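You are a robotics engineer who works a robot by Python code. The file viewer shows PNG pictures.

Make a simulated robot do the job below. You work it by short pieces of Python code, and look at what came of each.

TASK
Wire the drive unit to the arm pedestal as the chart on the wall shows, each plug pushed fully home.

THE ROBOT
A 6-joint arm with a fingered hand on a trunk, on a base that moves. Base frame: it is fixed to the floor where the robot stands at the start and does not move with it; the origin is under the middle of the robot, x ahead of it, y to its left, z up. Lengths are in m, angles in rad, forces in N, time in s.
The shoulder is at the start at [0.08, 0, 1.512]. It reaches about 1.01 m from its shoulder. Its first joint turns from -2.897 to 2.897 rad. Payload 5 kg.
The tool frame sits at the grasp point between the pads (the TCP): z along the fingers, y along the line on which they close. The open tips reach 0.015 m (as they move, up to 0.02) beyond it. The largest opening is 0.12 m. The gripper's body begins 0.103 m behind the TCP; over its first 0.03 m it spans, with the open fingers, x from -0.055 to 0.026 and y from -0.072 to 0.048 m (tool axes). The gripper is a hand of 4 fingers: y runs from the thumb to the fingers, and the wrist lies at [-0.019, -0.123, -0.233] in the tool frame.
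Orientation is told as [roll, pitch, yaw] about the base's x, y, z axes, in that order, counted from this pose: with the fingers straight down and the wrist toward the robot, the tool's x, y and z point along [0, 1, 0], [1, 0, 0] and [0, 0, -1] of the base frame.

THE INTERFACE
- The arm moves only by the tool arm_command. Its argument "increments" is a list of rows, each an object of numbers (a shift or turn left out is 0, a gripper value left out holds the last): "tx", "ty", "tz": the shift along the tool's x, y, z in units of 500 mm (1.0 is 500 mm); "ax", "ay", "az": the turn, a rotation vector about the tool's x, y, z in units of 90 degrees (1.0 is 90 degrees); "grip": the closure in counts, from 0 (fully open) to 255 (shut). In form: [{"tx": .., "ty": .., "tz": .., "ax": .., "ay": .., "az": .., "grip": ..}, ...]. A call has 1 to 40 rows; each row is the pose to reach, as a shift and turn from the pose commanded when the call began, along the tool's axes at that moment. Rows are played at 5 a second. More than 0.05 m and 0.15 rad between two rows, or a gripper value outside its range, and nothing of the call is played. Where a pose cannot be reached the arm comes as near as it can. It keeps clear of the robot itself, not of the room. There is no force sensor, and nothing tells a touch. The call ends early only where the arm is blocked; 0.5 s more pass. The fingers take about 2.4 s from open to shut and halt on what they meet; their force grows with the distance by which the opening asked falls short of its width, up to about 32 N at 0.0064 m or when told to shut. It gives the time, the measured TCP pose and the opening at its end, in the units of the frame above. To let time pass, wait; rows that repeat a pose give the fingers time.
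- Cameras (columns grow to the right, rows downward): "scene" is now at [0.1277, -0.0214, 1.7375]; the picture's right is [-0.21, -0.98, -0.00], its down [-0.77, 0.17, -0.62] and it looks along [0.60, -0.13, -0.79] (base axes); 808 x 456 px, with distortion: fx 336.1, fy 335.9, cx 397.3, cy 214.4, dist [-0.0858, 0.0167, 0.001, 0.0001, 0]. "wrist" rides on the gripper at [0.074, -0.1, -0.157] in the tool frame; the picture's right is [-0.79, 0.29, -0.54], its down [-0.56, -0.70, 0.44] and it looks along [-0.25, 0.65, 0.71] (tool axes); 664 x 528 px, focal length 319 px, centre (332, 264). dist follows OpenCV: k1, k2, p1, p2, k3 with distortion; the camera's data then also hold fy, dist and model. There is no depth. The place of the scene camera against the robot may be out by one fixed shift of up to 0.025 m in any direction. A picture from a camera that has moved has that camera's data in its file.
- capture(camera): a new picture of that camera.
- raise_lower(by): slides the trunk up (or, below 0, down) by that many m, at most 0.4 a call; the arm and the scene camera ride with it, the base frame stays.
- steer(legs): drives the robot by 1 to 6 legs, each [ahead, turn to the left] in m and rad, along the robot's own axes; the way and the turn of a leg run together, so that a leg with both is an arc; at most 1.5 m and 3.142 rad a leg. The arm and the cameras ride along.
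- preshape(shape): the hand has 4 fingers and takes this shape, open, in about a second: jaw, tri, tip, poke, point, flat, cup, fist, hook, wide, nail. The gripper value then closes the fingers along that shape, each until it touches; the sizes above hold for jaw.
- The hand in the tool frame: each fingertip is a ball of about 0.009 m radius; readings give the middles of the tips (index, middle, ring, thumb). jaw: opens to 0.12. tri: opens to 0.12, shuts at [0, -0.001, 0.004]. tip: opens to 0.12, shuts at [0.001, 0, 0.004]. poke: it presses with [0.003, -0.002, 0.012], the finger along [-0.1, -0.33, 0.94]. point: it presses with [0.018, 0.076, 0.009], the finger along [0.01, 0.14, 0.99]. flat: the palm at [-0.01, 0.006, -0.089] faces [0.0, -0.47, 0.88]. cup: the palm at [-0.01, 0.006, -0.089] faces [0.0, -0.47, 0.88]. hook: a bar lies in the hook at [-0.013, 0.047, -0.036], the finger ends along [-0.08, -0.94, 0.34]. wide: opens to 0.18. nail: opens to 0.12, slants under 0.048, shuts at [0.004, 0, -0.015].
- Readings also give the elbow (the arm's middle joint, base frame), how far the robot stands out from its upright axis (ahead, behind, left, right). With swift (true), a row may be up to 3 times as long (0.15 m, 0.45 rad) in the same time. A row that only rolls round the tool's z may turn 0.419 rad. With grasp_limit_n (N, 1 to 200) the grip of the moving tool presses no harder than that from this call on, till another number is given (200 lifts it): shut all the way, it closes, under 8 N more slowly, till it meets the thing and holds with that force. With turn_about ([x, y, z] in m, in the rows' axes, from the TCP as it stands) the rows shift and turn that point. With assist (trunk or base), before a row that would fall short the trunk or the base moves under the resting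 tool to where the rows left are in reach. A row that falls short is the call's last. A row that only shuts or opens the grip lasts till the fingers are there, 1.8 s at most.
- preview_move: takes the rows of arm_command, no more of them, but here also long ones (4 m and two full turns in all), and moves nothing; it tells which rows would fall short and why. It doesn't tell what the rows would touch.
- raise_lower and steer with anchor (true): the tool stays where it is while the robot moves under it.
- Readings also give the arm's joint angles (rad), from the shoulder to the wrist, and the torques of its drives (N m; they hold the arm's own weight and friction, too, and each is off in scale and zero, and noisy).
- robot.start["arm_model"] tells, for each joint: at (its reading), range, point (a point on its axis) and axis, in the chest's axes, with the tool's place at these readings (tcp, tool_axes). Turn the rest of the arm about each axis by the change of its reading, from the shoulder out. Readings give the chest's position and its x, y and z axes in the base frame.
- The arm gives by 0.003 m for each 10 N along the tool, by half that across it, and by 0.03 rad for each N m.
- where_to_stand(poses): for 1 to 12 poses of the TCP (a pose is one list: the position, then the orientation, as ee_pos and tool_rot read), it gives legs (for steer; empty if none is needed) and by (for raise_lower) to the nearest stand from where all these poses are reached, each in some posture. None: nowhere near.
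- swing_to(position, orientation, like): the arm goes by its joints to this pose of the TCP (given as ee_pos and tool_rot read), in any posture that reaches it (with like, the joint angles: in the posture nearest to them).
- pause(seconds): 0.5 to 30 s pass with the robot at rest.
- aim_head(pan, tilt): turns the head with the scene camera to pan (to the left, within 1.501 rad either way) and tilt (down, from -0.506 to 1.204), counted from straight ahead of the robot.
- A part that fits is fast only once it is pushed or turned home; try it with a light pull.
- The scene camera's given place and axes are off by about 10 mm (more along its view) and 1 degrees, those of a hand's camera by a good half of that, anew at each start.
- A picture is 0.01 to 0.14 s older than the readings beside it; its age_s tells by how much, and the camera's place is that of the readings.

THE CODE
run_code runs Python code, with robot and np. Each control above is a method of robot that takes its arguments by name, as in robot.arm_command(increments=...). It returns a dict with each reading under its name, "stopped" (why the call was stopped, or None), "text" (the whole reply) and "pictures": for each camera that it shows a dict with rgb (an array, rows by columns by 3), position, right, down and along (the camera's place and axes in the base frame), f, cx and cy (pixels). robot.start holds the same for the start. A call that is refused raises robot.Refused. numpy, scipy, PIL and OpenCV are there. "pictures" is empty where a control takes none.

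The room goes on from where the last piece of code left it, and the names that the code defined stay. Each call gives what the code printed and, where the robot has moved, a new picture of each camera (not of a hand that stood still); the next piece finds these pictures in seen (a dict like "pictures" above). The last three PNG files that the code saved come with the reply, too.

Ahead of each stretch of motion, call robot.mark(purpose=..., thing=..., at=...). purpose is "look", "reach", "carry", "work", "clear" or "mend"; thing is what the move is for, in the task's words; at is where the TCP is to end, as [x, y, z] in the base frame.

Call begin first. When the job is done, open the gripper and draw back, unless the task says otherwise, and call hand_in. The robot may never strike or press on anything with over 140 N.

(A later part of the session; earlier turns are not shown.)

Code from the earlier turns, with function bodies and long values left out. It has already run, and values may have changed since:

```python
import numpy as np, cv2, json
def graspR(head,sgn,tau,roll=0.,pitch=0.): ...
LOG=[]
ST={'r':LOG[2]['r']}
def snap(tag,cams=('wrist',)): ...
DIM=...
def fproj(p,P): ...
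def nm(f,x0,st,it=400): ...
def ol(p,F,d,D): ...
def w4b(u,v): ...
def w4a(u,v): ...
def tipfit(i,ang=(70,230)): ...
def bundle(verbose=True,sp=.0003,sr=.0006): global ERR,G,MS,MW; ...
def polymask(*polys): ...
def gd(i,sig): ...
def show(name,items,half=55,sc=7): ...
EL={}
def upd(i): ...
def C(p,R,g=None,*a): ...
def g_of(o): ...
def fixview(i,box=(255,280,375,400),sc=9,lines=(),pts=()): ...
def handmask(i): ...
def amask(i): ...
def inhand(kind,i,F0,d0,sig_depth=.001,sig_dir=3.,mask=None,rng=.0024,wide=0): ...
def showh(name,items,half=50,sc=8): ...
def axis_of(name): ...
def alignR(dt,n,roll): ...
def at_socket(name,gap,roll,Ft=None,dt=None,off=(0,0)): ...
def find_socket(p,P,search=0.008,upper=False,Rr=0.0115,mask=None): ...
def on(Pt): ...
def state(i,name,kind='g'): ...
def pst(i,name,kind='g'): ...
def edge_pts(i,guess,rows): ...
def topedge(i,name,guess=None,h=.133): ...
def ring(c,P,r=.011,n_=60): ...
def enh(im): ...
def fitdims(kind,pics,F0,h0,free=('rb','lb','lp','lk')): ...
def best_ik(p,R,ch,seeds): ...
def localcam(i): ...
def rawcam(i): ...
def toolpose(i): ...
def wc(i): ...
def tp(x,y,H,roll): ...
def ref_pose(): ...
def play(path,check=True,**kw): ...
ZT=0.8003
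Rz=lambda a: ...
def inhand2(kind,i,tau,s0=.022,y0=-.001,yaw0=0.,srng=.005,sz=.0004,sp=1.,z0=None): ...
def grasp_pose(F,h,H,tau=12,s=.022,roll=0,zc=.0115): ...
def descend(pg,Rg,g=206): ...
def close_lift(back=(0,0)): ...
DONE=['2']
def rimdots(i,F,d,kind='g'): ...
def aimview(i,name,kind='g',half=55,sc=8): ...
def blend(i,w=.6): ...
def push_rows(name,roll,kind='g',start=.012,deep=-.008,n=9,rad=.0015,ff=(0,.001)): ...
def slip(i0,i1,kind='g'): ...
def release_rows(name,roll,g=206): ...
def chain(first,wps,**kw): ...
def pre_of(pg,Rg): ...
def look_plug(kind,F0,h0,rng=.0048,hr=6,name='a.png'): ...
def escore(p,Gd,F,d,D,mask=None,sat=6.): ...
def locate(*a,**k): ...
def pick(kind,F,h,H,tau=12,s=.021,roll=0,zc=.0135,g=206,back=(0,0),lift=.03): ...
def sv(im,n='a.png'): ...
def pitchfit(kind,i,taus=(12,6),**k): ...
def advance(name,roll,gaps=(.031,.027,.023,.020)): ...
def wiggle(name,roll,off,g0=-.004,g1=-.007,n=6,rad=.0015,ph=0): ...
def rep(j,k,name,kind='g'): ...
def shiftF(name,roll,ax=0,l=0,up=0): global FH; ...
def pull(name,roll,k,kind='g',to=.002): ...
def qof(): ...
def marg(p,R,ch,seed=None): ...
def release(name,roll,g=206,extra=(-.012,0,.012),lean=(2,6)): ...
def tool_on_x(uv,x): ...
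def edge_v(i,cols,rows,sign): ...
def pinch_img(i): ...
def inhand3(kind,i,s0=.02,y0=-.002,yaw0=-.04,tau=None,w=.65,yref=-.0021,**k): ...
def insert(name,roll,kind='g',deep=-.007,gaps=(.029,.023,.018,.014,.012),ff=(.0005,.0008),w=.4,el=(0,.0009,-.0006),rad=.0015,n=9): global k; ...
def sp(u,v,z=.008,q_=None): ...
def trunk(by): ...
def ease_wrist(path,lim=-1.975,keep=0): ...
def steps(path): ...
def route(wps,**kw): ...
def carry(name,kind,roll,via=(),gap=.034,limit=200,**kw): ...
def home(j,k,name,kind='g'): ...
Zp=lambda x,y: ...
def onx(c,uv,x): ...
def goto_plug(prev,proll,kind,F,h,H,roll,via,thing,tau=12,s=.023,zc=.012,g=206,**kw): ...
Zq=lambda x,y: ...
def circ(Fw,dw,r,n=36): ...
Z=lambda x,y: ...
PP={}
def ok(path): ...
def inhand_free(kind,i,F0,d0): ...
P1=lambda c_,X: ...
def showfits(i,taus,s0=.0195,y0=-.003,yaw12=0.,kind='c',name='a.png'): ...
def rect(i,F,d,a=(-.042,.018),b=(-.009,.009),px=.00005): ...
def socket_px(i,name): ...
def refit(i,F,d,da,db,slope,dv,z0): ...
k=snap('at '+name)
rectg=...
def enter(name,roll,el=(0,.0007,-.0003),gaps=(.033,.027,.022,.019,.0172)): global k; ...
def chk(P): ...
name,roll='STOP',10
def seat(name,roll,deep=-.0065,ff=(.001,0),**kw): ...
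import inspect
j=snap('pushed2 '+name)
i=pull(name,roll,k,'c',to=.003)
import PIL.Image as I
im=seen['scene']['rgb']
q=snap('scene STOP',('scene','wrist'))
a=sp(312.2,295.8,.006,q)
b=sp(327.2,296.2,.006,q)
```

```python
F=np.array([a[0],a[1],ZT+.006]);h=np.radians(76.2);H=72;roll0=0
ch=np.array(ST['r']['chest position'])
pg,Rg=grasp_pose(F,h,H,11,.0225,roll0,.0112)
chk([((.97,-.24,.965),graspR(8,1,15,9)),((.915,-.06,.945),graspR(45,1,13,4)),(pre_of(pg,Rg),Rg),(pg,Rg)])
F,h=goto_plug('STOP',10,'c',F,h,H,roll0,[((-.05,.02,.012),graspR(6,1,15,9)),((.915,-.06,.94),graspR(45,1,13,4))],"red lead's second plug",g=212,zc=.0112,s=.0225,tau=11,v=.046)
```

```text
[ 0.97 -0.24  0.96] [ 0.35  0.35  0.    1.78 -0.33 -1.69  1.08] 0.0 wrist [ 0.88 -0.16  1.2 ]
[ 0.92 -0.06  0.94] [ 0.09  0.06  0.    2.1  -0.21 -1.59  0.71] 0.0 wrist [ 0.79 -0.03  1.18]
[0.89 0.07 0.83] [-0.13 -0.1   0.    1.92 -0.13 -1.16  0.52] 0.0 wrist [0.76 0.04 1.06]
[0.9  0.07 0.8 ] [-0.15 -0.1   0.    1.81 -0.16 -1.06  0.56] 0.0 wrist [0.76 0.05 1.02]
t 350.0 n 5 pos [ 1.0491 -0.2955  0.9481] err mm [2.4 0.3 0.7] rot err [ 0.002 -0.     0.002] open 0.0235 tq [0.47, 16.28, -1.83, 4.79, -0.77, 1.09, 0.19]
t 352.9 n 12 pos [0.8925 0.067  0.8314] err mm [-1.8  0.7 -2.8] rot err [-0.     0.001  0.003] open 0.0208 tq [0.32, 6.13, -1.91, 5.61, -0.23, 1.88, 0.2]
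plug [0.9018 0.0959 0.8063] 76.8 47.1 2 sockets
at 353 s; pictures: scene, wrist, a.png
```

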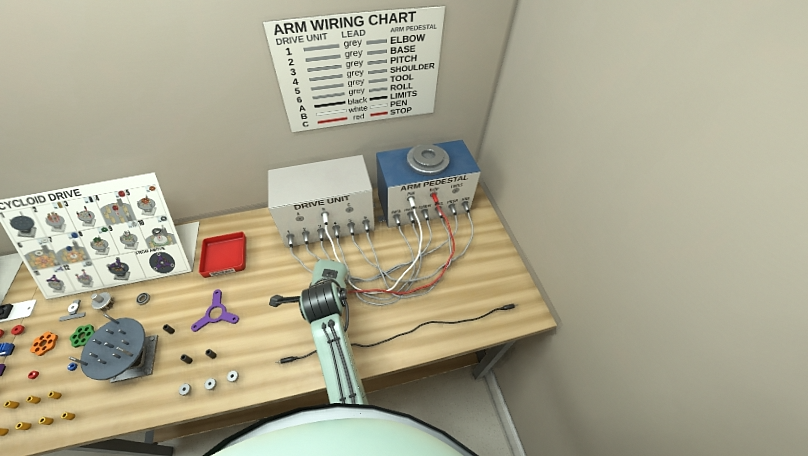

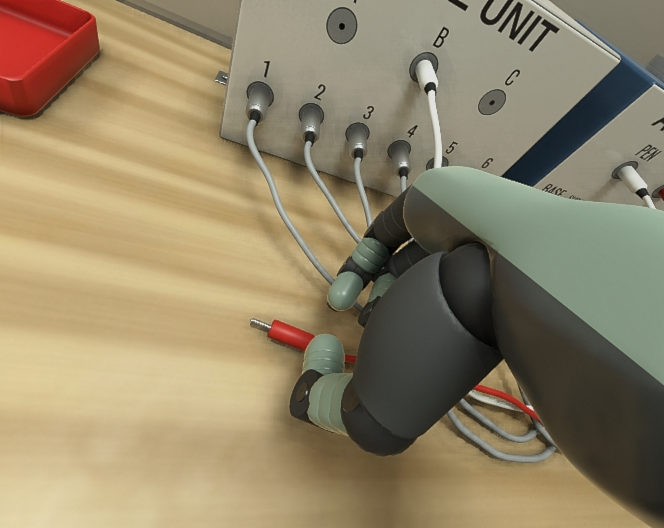

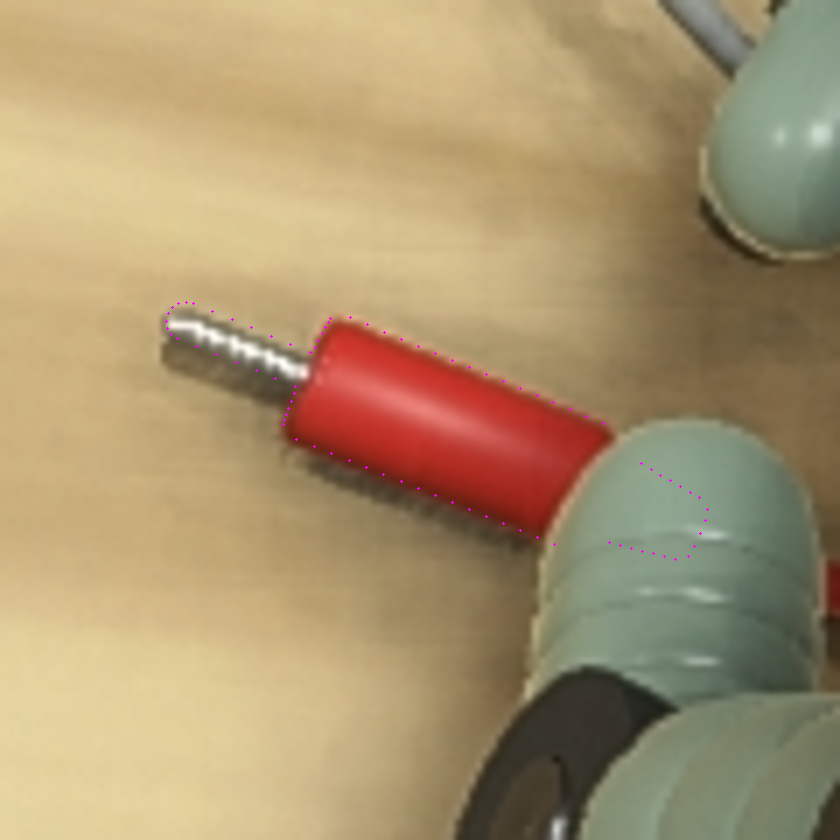

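```python
print(EL['p'])
EL['p']=np.array([EL['p'][0],EL['p'][1],.0004]);EL['p'][:2]*=.8
il=pick('c',F,h,76,11,s=.0225,roll=0,zc=.0112,g=212,back=(.002,-.006))
FH,dH=inhand2('c',il,11,s0=.021,y0=-.003)
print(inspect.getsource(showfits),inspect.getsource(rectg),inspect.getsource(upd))
```

```text
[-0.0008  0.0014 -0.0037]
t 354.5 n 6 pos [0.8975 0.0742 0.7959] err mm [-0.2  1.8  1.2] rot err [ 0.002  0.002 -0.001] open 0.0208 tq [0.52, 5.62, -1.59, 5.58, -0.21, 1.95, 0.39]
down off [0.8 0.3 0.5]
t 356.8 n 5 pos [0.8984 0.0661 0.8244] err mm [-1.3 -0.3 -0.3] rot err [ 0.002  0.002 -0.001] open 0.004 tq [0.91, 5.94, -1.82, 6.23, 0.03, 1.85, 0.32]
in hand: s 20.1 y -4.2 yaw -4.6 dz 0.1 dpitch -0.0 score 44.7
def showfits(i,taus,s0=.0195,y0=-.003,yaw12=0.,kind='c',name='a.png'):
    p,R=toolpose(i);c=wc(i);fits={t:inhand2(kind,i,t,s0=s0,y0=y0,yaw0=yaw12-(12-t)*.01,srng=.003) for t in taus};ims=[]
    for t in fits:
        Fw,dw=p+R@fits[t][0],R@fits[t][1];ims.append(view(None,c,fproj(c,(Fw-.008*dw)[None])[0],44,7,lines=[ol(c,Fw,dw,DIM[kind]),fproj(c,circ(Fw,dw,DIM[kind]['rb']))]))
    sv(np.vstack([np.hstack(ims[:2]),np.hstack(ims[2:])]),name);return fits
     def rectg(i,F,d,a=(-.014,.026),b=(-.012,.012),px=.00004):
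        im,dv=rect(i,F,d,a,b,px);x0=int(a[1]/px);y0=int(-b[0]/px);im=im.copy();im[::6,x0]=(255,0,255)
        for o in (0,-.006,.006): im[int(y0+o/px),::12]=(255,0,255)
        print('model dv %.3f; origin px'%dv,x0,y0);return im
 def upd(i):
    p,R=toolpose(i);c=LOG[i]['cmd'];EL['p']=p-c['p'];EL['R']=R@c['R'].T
at 357 s; pictures: scene, wrist
```

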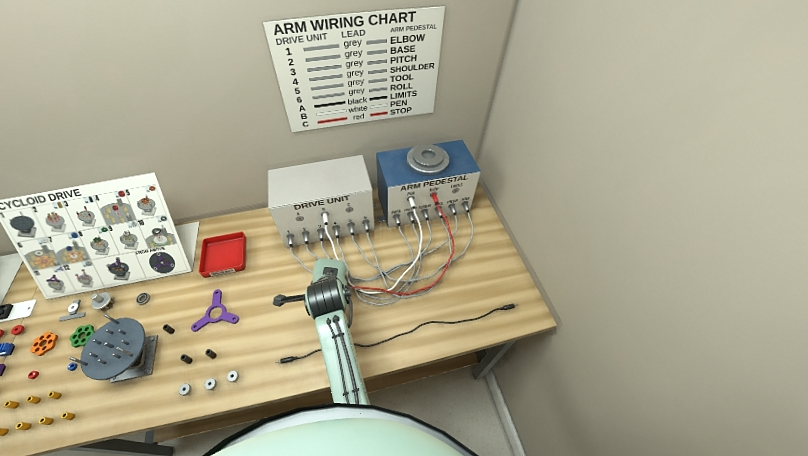

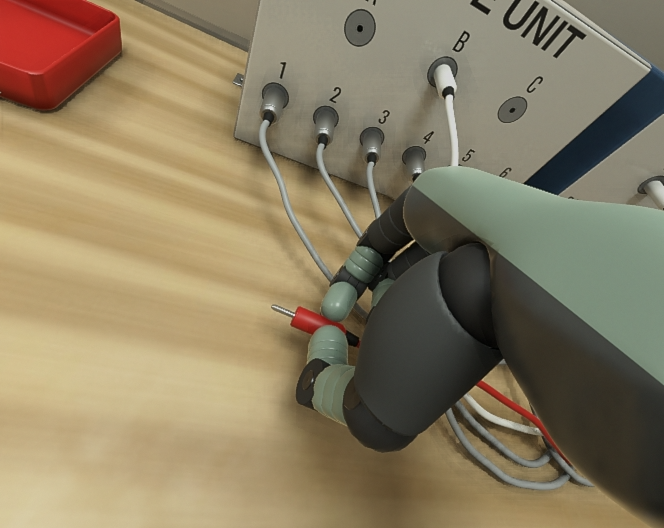

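```python
name,roll='C',10
EL['p']=np.array([0,.0006,-.0003])
via=[((.897,.025,.885),graspR(58,1,12,2)),((.945,-.03,.917),graspR(25,1,12,7))]
chk(via+[at_socket(name,.038,roll),at_socket(name,-.008,roll)])
i=carry(name,'c',roll,gap=.038,limit=13,via=via,v=.044)
FH,dH=inhand2('c',i,11,s0=.020,y0=-.004,yaw0=-.06)
sv(rectg(i,FH,dH),'a.png')
```

```text
[0.9  0.02 0.88] [-0.09 -0.06  0.    2.04 -0.22 -1.38  0.69] 0.0 wrist [0.76 0.03 1.11]
[ 0.94 -0.03  0.92] [-0.07  0.16  0.    1.91 -0.42 -1.68  1.15] 0.0 wrist [0.84 0.03 1.15]
[ 1.02 -0.05  0.91] [-0.07  0.46  0.    1.48 -0.49 -1.81  1.62] 0.0 wrist [0.97 0.04 1.16]
[ 1.07 -0.04  0.91] [-0.06  0.58  0.    1.27 -0.48 -1.74  1.66] 0.0 wrist [1.02 0.04 1.16]
t 359.9 n 14 pos [ 1.0239 -0.0449  0.9157] err mm [0.2 1.5 1.7] rot err [-0.001 -0.002 -0.001] open 0.0022 tq [0.34, 14.12, -1.96, 4.36, -1.07, 0.45, 0.33]
{}
local [0. 0. 0. 0. 0. 0.] [0.0064, 0.0092, -0.0135] [0.0026, -0.0142, -0.0157]
in hand: s 21.2 y -3.9 yaw -3.7 dz 0.1 dpitch -0.1 score 41.2
model dv -0.110; origin px 649 300
at 360 s; pictures: scene, wrist, a.png
```

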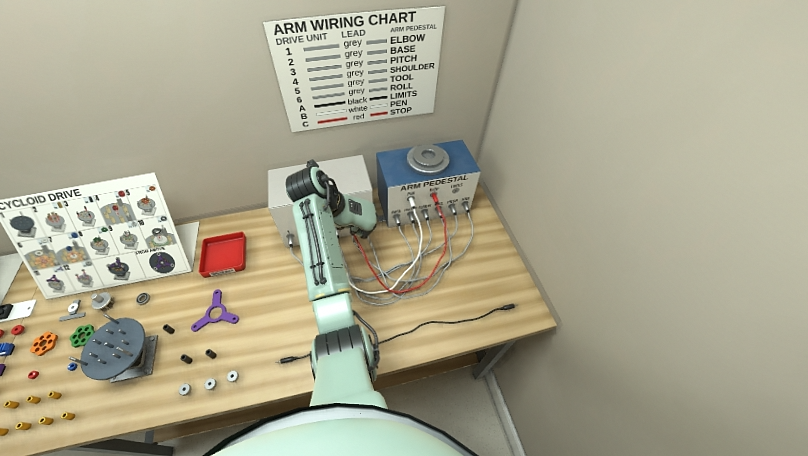

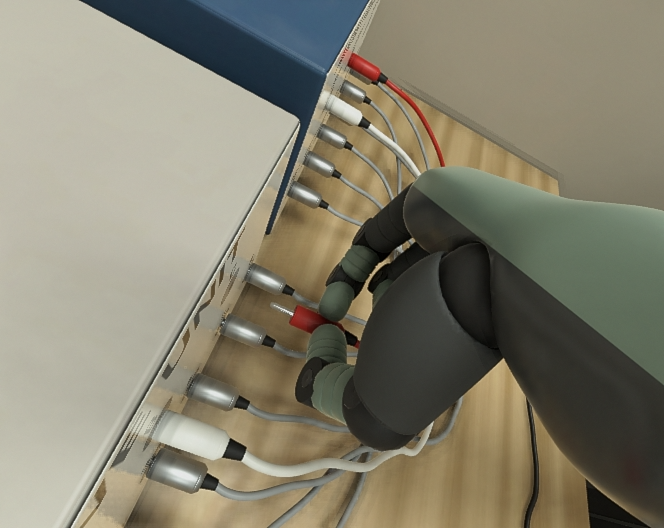

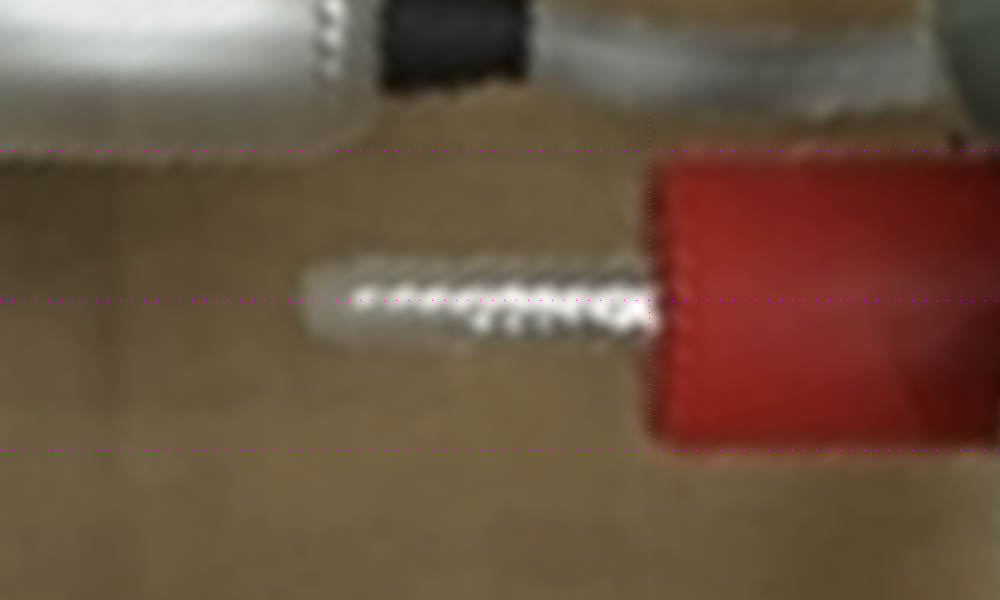

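```python
FH,dH=refit(i,FH,dH,-.0003,0.00005,0,-.095,-.0103);upd(i);print(EL['p'])
j=enter(name,roll)
```

```text
s 20.8 y -3.9 tau 11.7 yaw -3.2
[0.0002 0.0019 0.0012]
t 361.2 n 5 pos [ 1.0439 -0.0458  0.9137] err mm [-0.1  0.5 -0. ] rot err [ 0.004 -0.001  0.004] open 0.0022 tq [0.4, 14.71, -1.89, 5.26, -1.06, 0.43, 0.36]
{'gap': 18.4, 'left': 0.2, 'up': 0.2, 'yaw': 0.1, 'pitch': 0.0} chest [0.34, 0.0017, 1.4215]
t 362.4 n 4 pos [ 1.0505 -0.0469  0.9139] err mm [-0.9 -0.7  0.2] rot err [ 0.004 -0.001  0.004] open 0.0021 tq [0.52, 15.07, -2.14, 4.67, -1.3, 0.6, 0.26]
{'gap': 12.3, 'left': -1.4, 'up': -0.7, 'yaw': 0.1, 'pitch': 0.1} tips moved [[0.0, 0.0, 0.0], [0.0, 0.0, 0.0]] dJ6 0.17
at 363 s; pictures: scene, wrist
```

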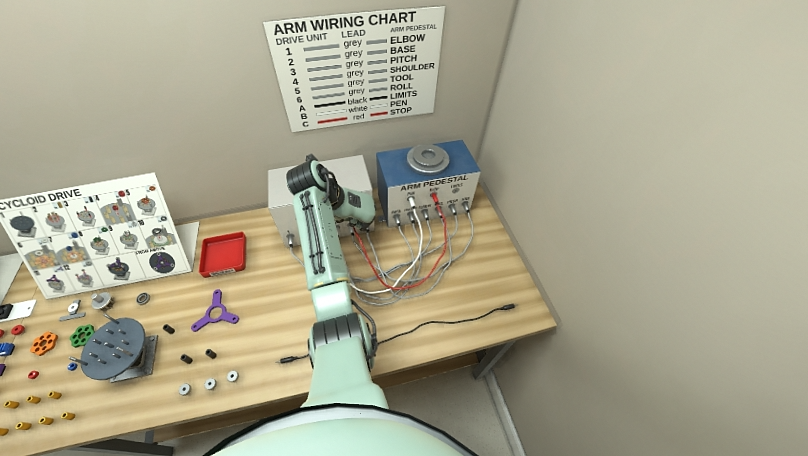

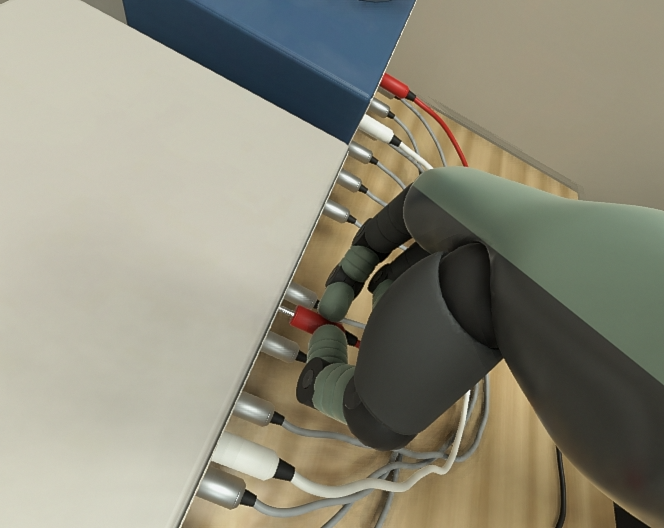

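```python
print(EL['p']);EL['p']=EL['p']+np.array([-.0005,0,0])
j=seat(name,roll,deep=-.008,ff=(.001,.0004),grasp_limit_n=24);print(home(j,k,name,'c'),ST['r']['opening'])
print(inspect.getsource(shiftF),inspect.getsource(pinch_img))
```

```text
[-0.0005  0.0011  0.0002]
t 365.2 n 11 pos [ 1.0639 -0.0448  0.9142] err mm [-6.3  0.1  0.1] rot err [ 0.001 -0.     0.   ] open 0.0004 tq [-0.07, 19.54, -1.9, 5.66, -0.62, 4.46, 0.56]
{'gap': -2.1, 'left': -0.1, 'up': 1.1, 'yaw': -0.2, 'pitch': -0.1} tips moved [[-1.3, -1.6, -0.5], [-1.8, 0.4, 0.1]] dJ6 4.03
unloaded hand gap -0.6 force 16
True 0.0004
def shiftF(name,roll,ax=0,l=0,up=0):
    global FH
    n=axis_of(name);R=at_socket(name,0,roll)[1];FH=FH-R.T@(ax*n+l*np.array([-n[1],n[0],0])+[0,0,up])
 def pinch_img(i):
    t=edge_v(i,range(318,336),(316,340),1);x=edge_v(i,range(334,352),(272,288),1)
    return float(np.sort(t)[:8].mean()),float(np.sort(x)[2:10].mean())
at 365 s; pictures: scene, wrist
```

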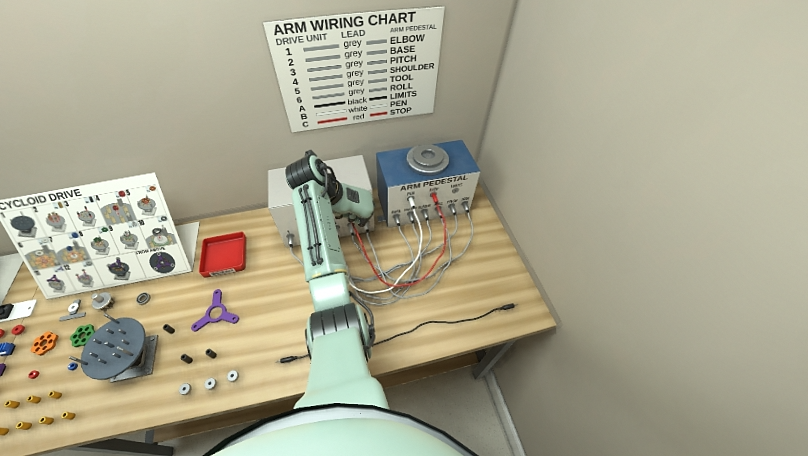

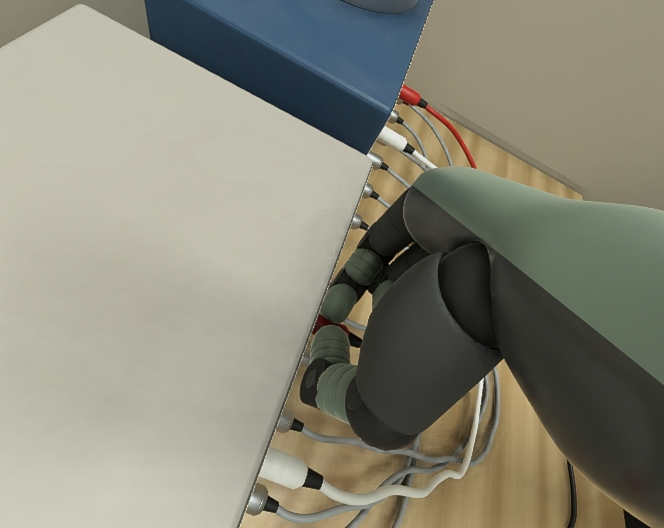

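```python
def bootcmp(ids,name='a.png',box=(290,290,380,365),z=9):
    ims=[]
    for t in ids:
        im=np.array(I.fromarray(LOG[t]['wrist']['rgb']).crop(box).resize(((box[2]-box[0])*z,(box[3]-box[1])*z),I.BICUBIC)).astype(float)
        im=(255*(im/255)**.6).astype(np.uint8);im[:,::z*10]=(0,255,255);ims.append(im)
    sv(np.hstack(ims),name)
bootcmp([k,j])
p,R=toolpose(k);c=wc(k);print(fproj(c,np.array([p+R@(FH-t*dH) for t in (.0313,.0323)])))
```

```text
[[342.4109 335.693 ]
 [343.9485 336.3764]]
at 365 s; pictures: a.png
```

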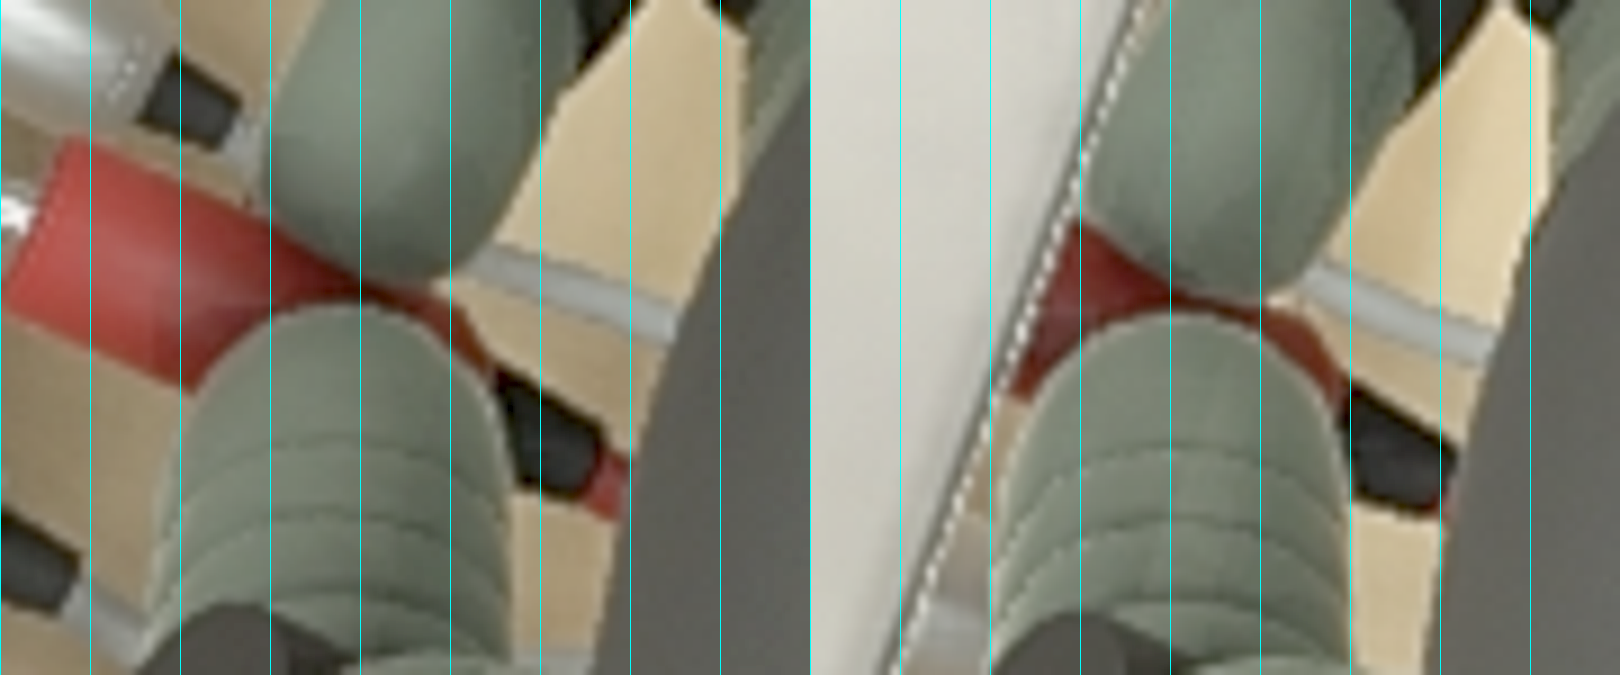

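```python
i=pull(name,roll,k,'c',to=.002);print(ST['r']['opening']);bootcmp([j,i])
```

```text
t 366.1 n 3 pos [ 1.0623 -0.0442  0.9145] err mm [2.1 1.9 0.8] rot err [ 0.001 -0.002  0.005] open 0.0 tq [0.68, 13.33, -2.02, 3.77, -1.47, -2.2, 0.05]
{'gap': 0.1, 'left': 0.9, 'up': 0.9, 'yaw': 0.1, 'pitch': 0.0} tips moved [[-1.3, -1.6, -0.5], [0.3, 0.3, -0.4]] dJ6 -2.63
0.0
at 366 s; pictures: scene, wrist, a.png
```

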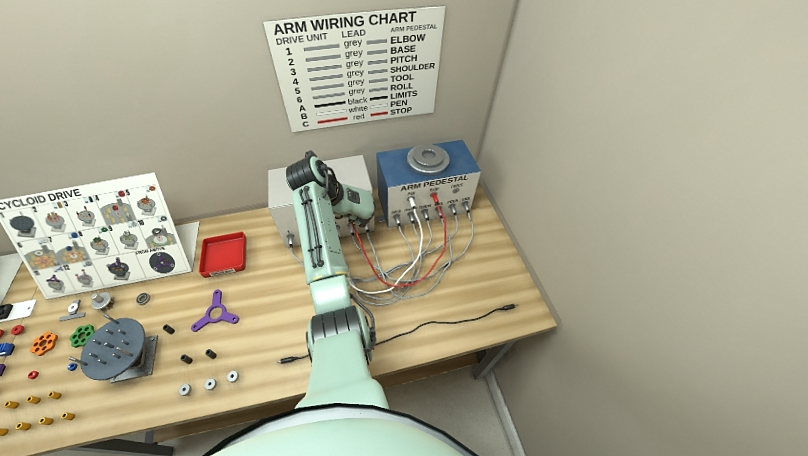

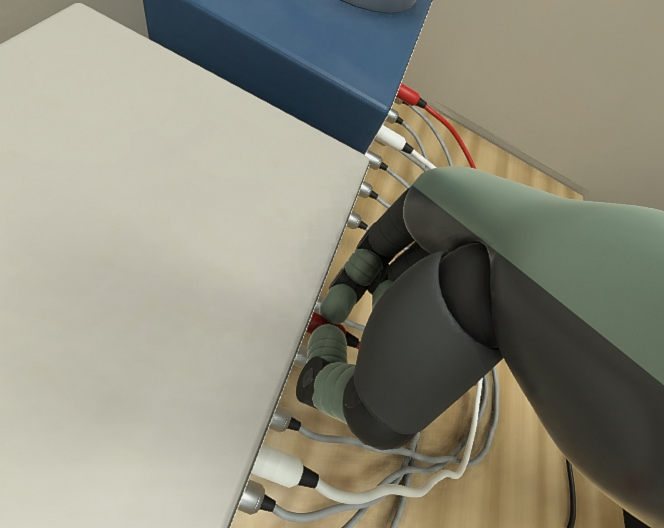

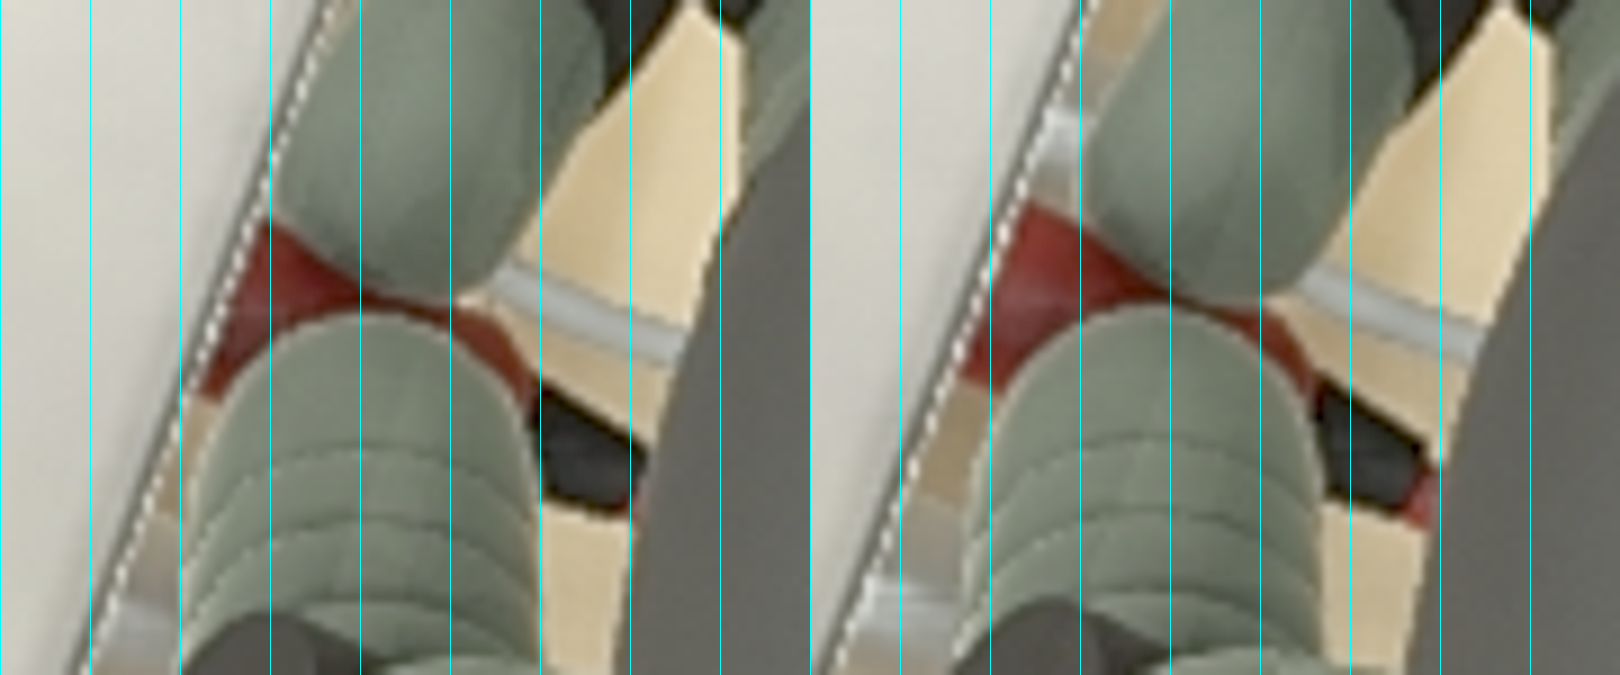

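```python
DONE.append('C')
q=snap('scene C',('scene','wrist'))
F,h=PP['kR'];F=np.array([.7511,-.4333,ZT+.006]);H=-84;roll0=6
pg,Rg=grasp_pose(F,h,H,11,.0225,roll0,.0112)
ch=np.array(ST['r']['chest position'])
V=[((.99,-.06,.965),graspR(-6,1,15,9)),((.87,-.23,.945),graspR(-42,1,13,7))]
chk(V+[(pre_of(pg,Rg),Rg),(pg,Rg)])
c0=pre_of(pg,Rg);print('cam',pg+Rg@[.074,-.1,-.157])
print(ok(route([C(a,b,212) for a,b in V]+[C(c0,Rg,212),C(pg,Rg,212)],v=.046)))
for r_ in (10,):
    chk([((.78,-.40,.87),graspR(-70,1,11,6)),((.90,-.385,.91),graspR(-30,1,11,8)),at_socket('LIMITS',.038,r_),at_socket('LIMITS',-.008,r_)])
```

```text
[ 0.99 -0.06  0.96] [-0.07  0.39  0.    1.73 -0.56 -1.92  1.6 ] 0.0 wrist [0.92 0.03 1.2 ]
[ 0.87 -0.23  0.94] [ 0.25  0.27  0.    1.79 -0.64 -2.01  1.83] 0.021 wrist [ 0.88 -0.11  1.18]
[ 0.75 -0.4   0.83] [ 0.66  0.4   0.    1.32 -0.53 -1.96  2.3 ] 0.0 wrist [ 0.84 -0.33  1.07]
[ 0.75 -0.41  0.8 ] [ 0.67  0.42  0.    1.17 -0.51 -1.85  2.36] 0.0 wrist [ 0.84 -0.34  1.03]
cam [ 0.8388 -0.4442  0.9729]
lean [ 0.  1.  2.  4.  6.  7.  8.  9. 10.  9.  8.  6.  4.  2.  0.]
ok
[ 0.78 -0.4   0.87] [ 0.62  0.39  0.    1.44 -0.59 -1.95  2.06] 0.0 wrist [ 0.85 -0.31  1.11]
[ 0.9  -0.38  0.91] [ 0.53  0.45  0.    1.47 -0.51 -1.72  1.51] 0.0 wrist [ 0.89 -0.28  1.15]
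[ 1.03 -0.37  0.91] [ 0.48  0.65  0.    1.15 -0.35 -1.45  1.19] 0.0 wrist [ 0.97 -0.28  1.16]
[ 1.08 -0.36  0.91] [ 0.45  0.78  0.    0.89 -0.37 -1.35  1.27] 0.0 wrist [ 1.01 -0.28  1.16]
at 366 s; pictures: scene, wrist
```

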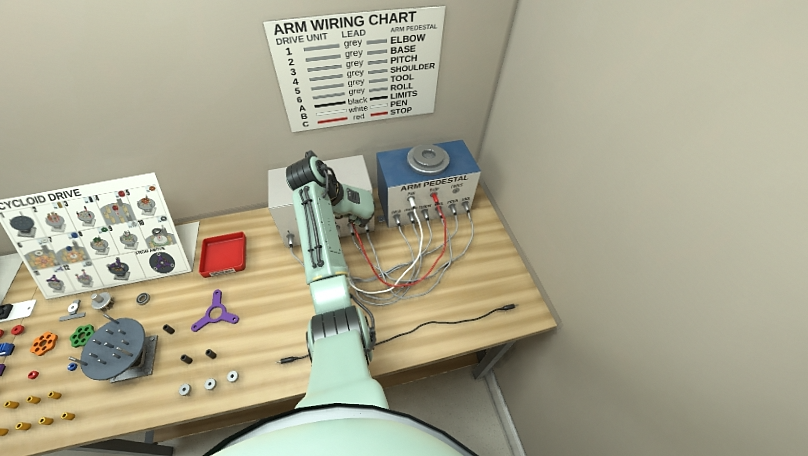

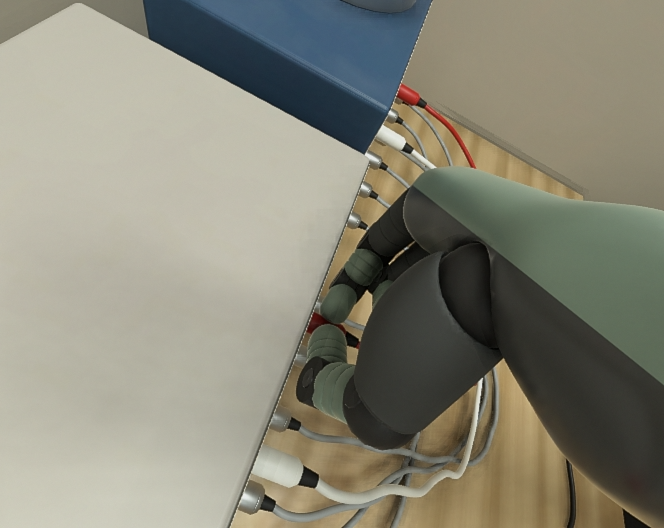

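```python
F,h=goto_plug('C',10,'c',F,h,H,roll0,[((-.05,-.012,.012),graspR(-4,1,15,11)),((.87,-.23,.94),graspR(-38,1,15,14))],"black lead's right plug",g=212,zc=.0112,s=.0225,tau=11,v=.046)
```

```text
lean [0. 0. 1. 1. 2. 3. 5. 6. 6. 6. 5. 3. 2. 0.]
t 368.6 n 5 pos [ 1.0447 -0.0486  0.9471] err mm [-0.5 -1.4  0.8] rot err [-0.002  0.001  0.002] open 0.0243 tq [0.58, 14.94, -1.95, 4.54, -1.08, 0.62, 0.24]
t 371.9 n 14 pos [ 0.7515 -0.4026  0.8354] err mm [-0.7  0.5  1.2] rot err [ 0.002 -0.     0.002] open 0.0206 tq [0.27, 12.53, -1.7, 4.65, -1.28, -0.94, 0.21]
plug [ 0.7515 -0.4326  0.8063] -90.1 28.6 0 sockets
at 372 s; pictures: scene, wrist, a.png
```

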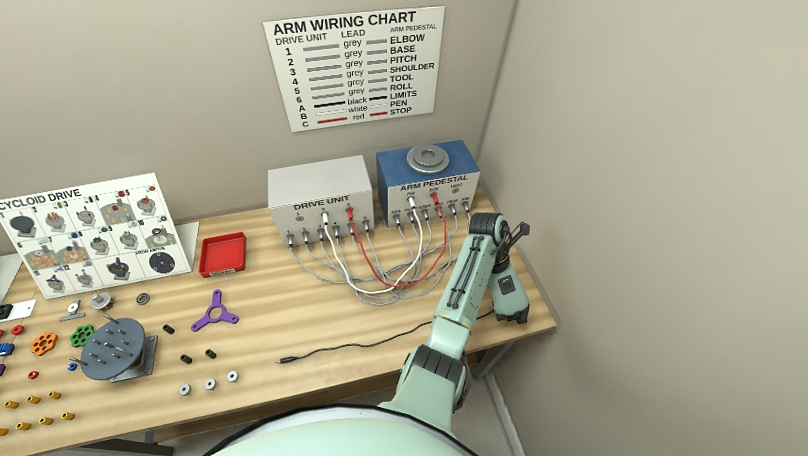

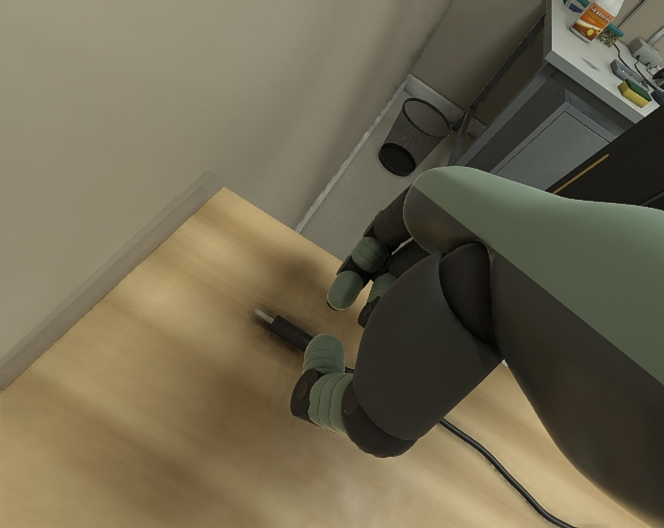

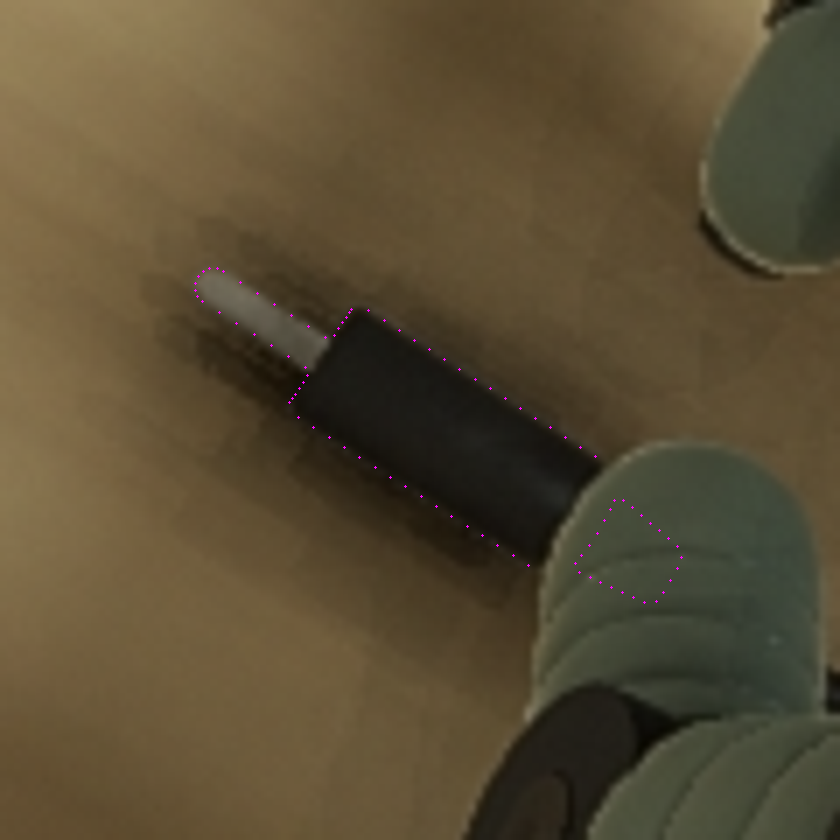

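```python
print(EL['p'])
EL['p']=np.array([EL['p'][0]*.8,EL['p'][1]*.8,.0006])
pg,Rg=grasp_pose(F,h,-88,11,.0225,4,.0112);chk([(pg,Rg),(pg+[.008,.002,.03],Rg)])
il=pick('c',F,h,-88,11,s=.0225,roll=4,zc=.0112,g=212,back=(.008,.002),lift=.028)
FH,dH=inhand2('c',il,11,s0=.021,y0=-.003)
```

```text
[-0.0013  0.0004  0.001 ]
[ 0.75 -0.41  0.8 ] [ 0.67  0.46  0.    1.1  -0.51 -1.88  2.43] 0.0 wrist [ 0.86 -0.34  1.03]
[ 0.76 -0.41  0.83] [ 0.66  0.47  0.    1.17 -0.53 -1.96  2.4 ] 0.0 wrist [ 0.86 -0.34  1.06]
t 373.4 n 6 pos [ 0.753  -0.4097  0.7953] err mm [-0.3  0.3  0.8] rot err [-0.002  0.002 -0.   ] open 0.0209 tq [0.76, 13.14, -1.79, 3.9, -1.21, -1.18, 0.22]
down off [-0.2 -0.4  0.6]
t 375.7 n 5 pos [ 0.7628 -0.4067  0.8235] err mm [1.5 1.3 1. ] rot err [-0.002  0.002 -0.   ] open 0.0035 tq [0.07, 14.52, -2.2, 4.89, -1.15, -1.09, 0.26]
in hand: s 20.8 y -2.7 yaw -4.1 dz 0.0 dpitch 0.2 score 34.2
at 376 s; pictures: scene, wrist
```

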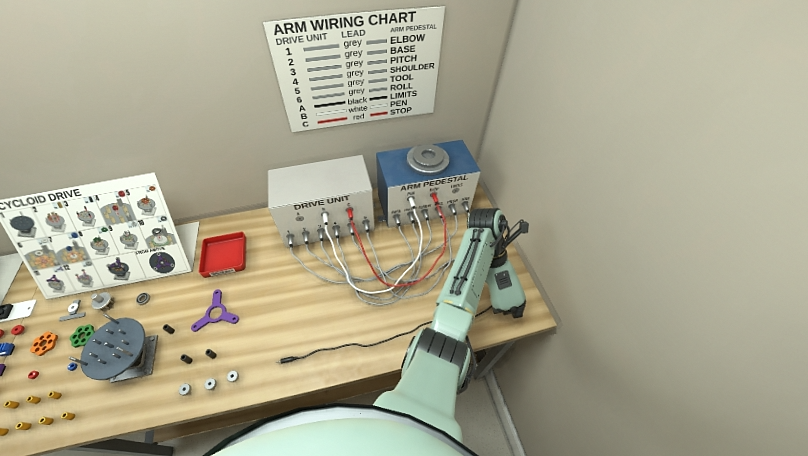

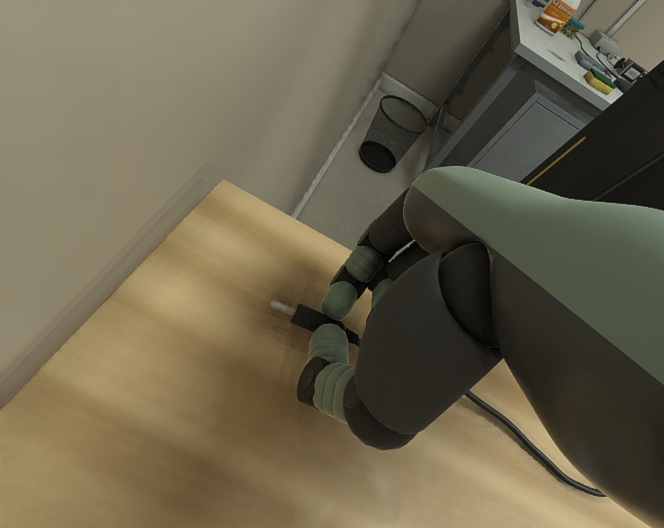

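```python
name,roll='LIMITS',10
EL['p']=np.array([0,.0006,-.0003])
via=[((.805,-.40,.885),graspR(-66,1,12,10)),((.90,-.39,.93),graspR(-30,1,12,10))]
chk(via+[at_socket(name,.038,roll),at_socket(name,-.008,roll)])
i=carry(name,'c',roll,gap=.038,limit=13,via=via,v=.04)
FH,dH=inhand2('c',i,11,s0=.021,y0=-.003,yaw0=-.06)
im=rectg(i,FH,dH);sv((255*(im/255.)**.5).astype(np.uint8),'a.png')
```

```text
[ 0.8  -0.4   0.88] [ 0.62  0.4   0.    1.49 -0.54 -1.93  2.01] 0.0 wrist [ 0.85 -0.31  1.13]
[ 0.9  -0.39  0.93] [ 0.55  0.46  0.    1.52 -0.48 -1.75  1.48] 0.0 wrist [ 0.88 -0.29  1.17]
[ 1.03 -0.36  0.91] [ 0.47  0.66  0.    1.14 -0.36 -1.46  1.21] 0.0 wrist [ 0.97 -0.28  1.16]
[ 1.08 -0.36  0.91] [ 0.44  0.8   0.    0.87 -0.37 -1.36  1.28] 0.0 wrist [ 1.02 -0.28  1.16]
t 379.2 n 15 pos [ 1.0316 -0.3641  0.9131] err mm [ 2.2  0.6 -1.1] rot err [-0.     0.004 -0.   ] open 0.002 tq [0.33, 17.58, -1.93, 5.28, -0.97, 0.83, 0.31]
{}
local [0. 0. 0. 0. 0. 0.] [0.0056, 0.0102, -0.0138] [0.003, -0.0131, -0.016]
in hand: s 21.3 y -2.9 yaw -1.4 dz 0.1 dpitch 0.0 score 38.6
model dv -0.088; origin px 649 300
at 379 s; pictures: scene, wrist, a.png
```

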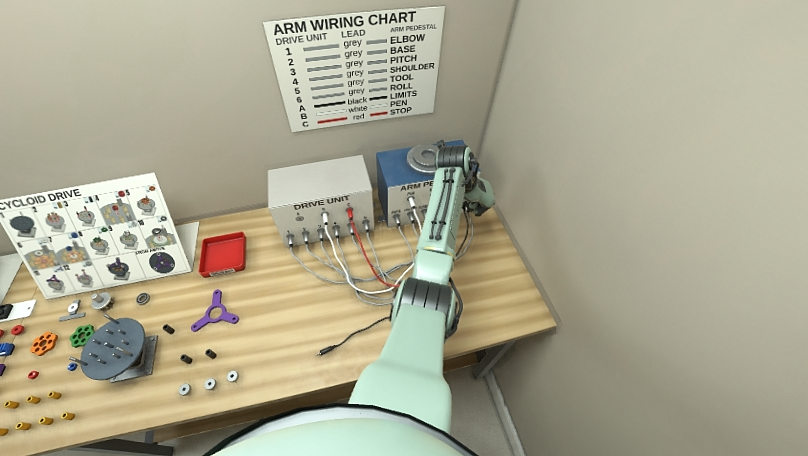

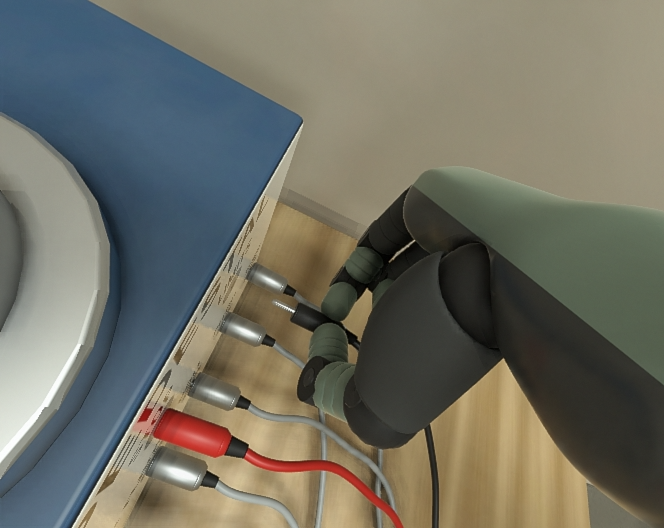

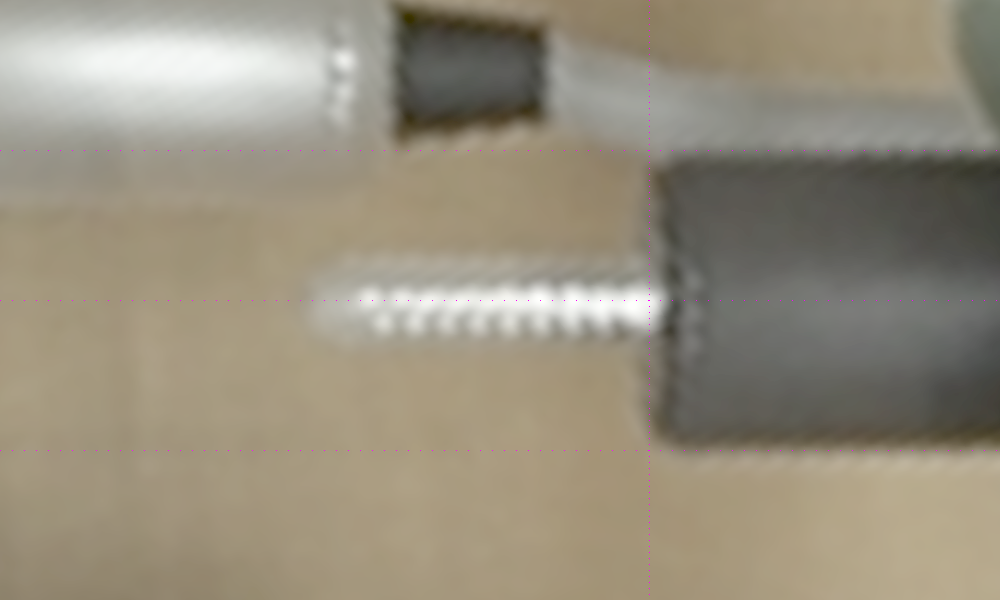

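```python
FH,dH=refit(i,FH,dH,-.0004,0.0,0,-.095,-.0104);upd(i);print(EL['p'])
j=enter(name,roll)
```

```text
s 20.9 y -2.9 tau 10.8 yaw -1.6
[ 0.0014  0.0014 -0.0004]
t 380.3 n 5 pos [ 1.0494 -0.3642  0.9136] err mm [-0.3  0.8 -0.7] rot err [-0.    -0.003 -0.001] open 0.002 tq [0.82, 17.42, -1.87, 5.73, -0.9, 1.07, 0.23]
{'gap': 19.3, 'left': 0.0, 'up': -0.4, 'yaw': -0.1, 'pitch': 0.2} chest [0.3401, 0.0016, 1.4208]
t 381.4 n 4 pos [ 1.0567 -0.3648  0.9145] err mm [-0.9  0.1 -0.1] rot err [-0.    -0.005 -0.001] open 0.002 tq [0.37, 17.9, -1.83, 5.62, -0.66, 1.24, 0.25]
{'gap': 11.5, 'left': -1.2, 'up': 1.1, 'yaw': -0.1, 'pitch': 0.4} tips moved [[0.0, 0.0, 0.0], [0.0, 0.0, 0.0]] dJ6 0.17
at 382 s; pictures: scene, wrist
```

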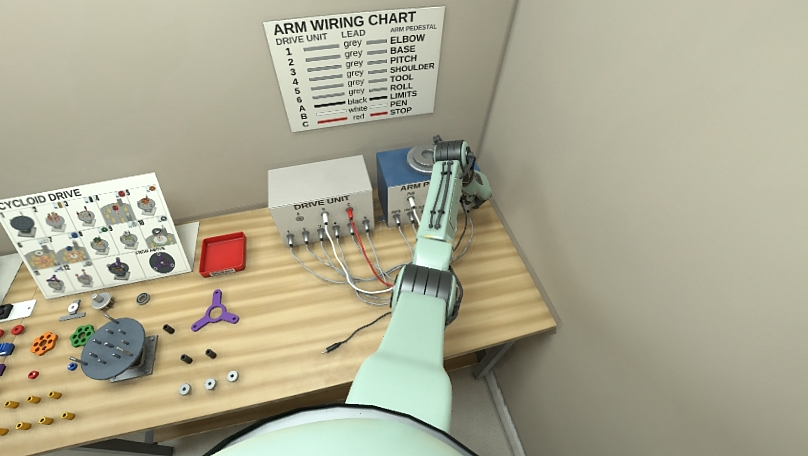

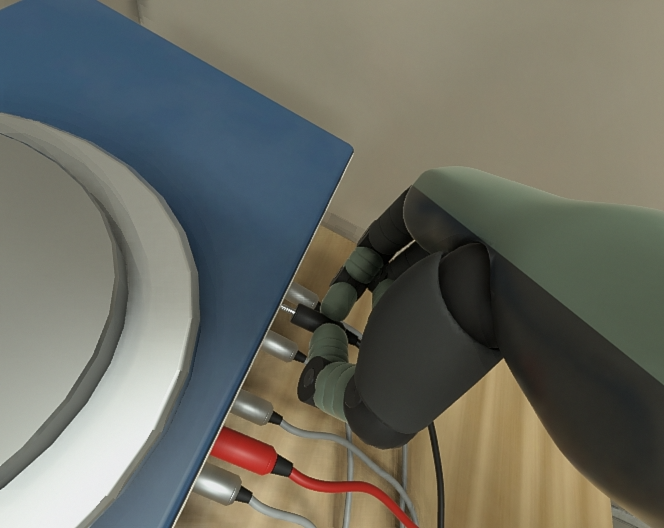

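```python
print(EL['p']);EL['p']=EL['p']+np.array([0,0,-.0002])
j=seat(name,roll,deep=-.0085,ff=(.0012,.0004),grasp_limit_n=24);print(home(j,k,name,'c'),ST['r']['opening'])
bootcmp([k,j])
```

```text
[-0.0005  0.0009 -0.0006]
t 383.8 n 11 pos [ 1.0693 -0.3646  0.9147] err mm [-7.  -1.3 -0.5] rot err [ 0.004 -0.003 -0.008] open 0.0014 tq [-3.38, 22.09, -1.79, 6.84, 1.05, 4.49, 0.51]
{'gap': -1.8, 'left': -1.1, 'up': 0.8, 'yaw': -0.4, 'pitch': 0.3} tips moved [[0.0, 0.0, 0.0], [-1.7, -0.6, -0.8]] dJ6 3.42
unloaded hand gap -0.6 force 14
True 0.0014
at 384 s; pictures: scene, wrist, a.png
```

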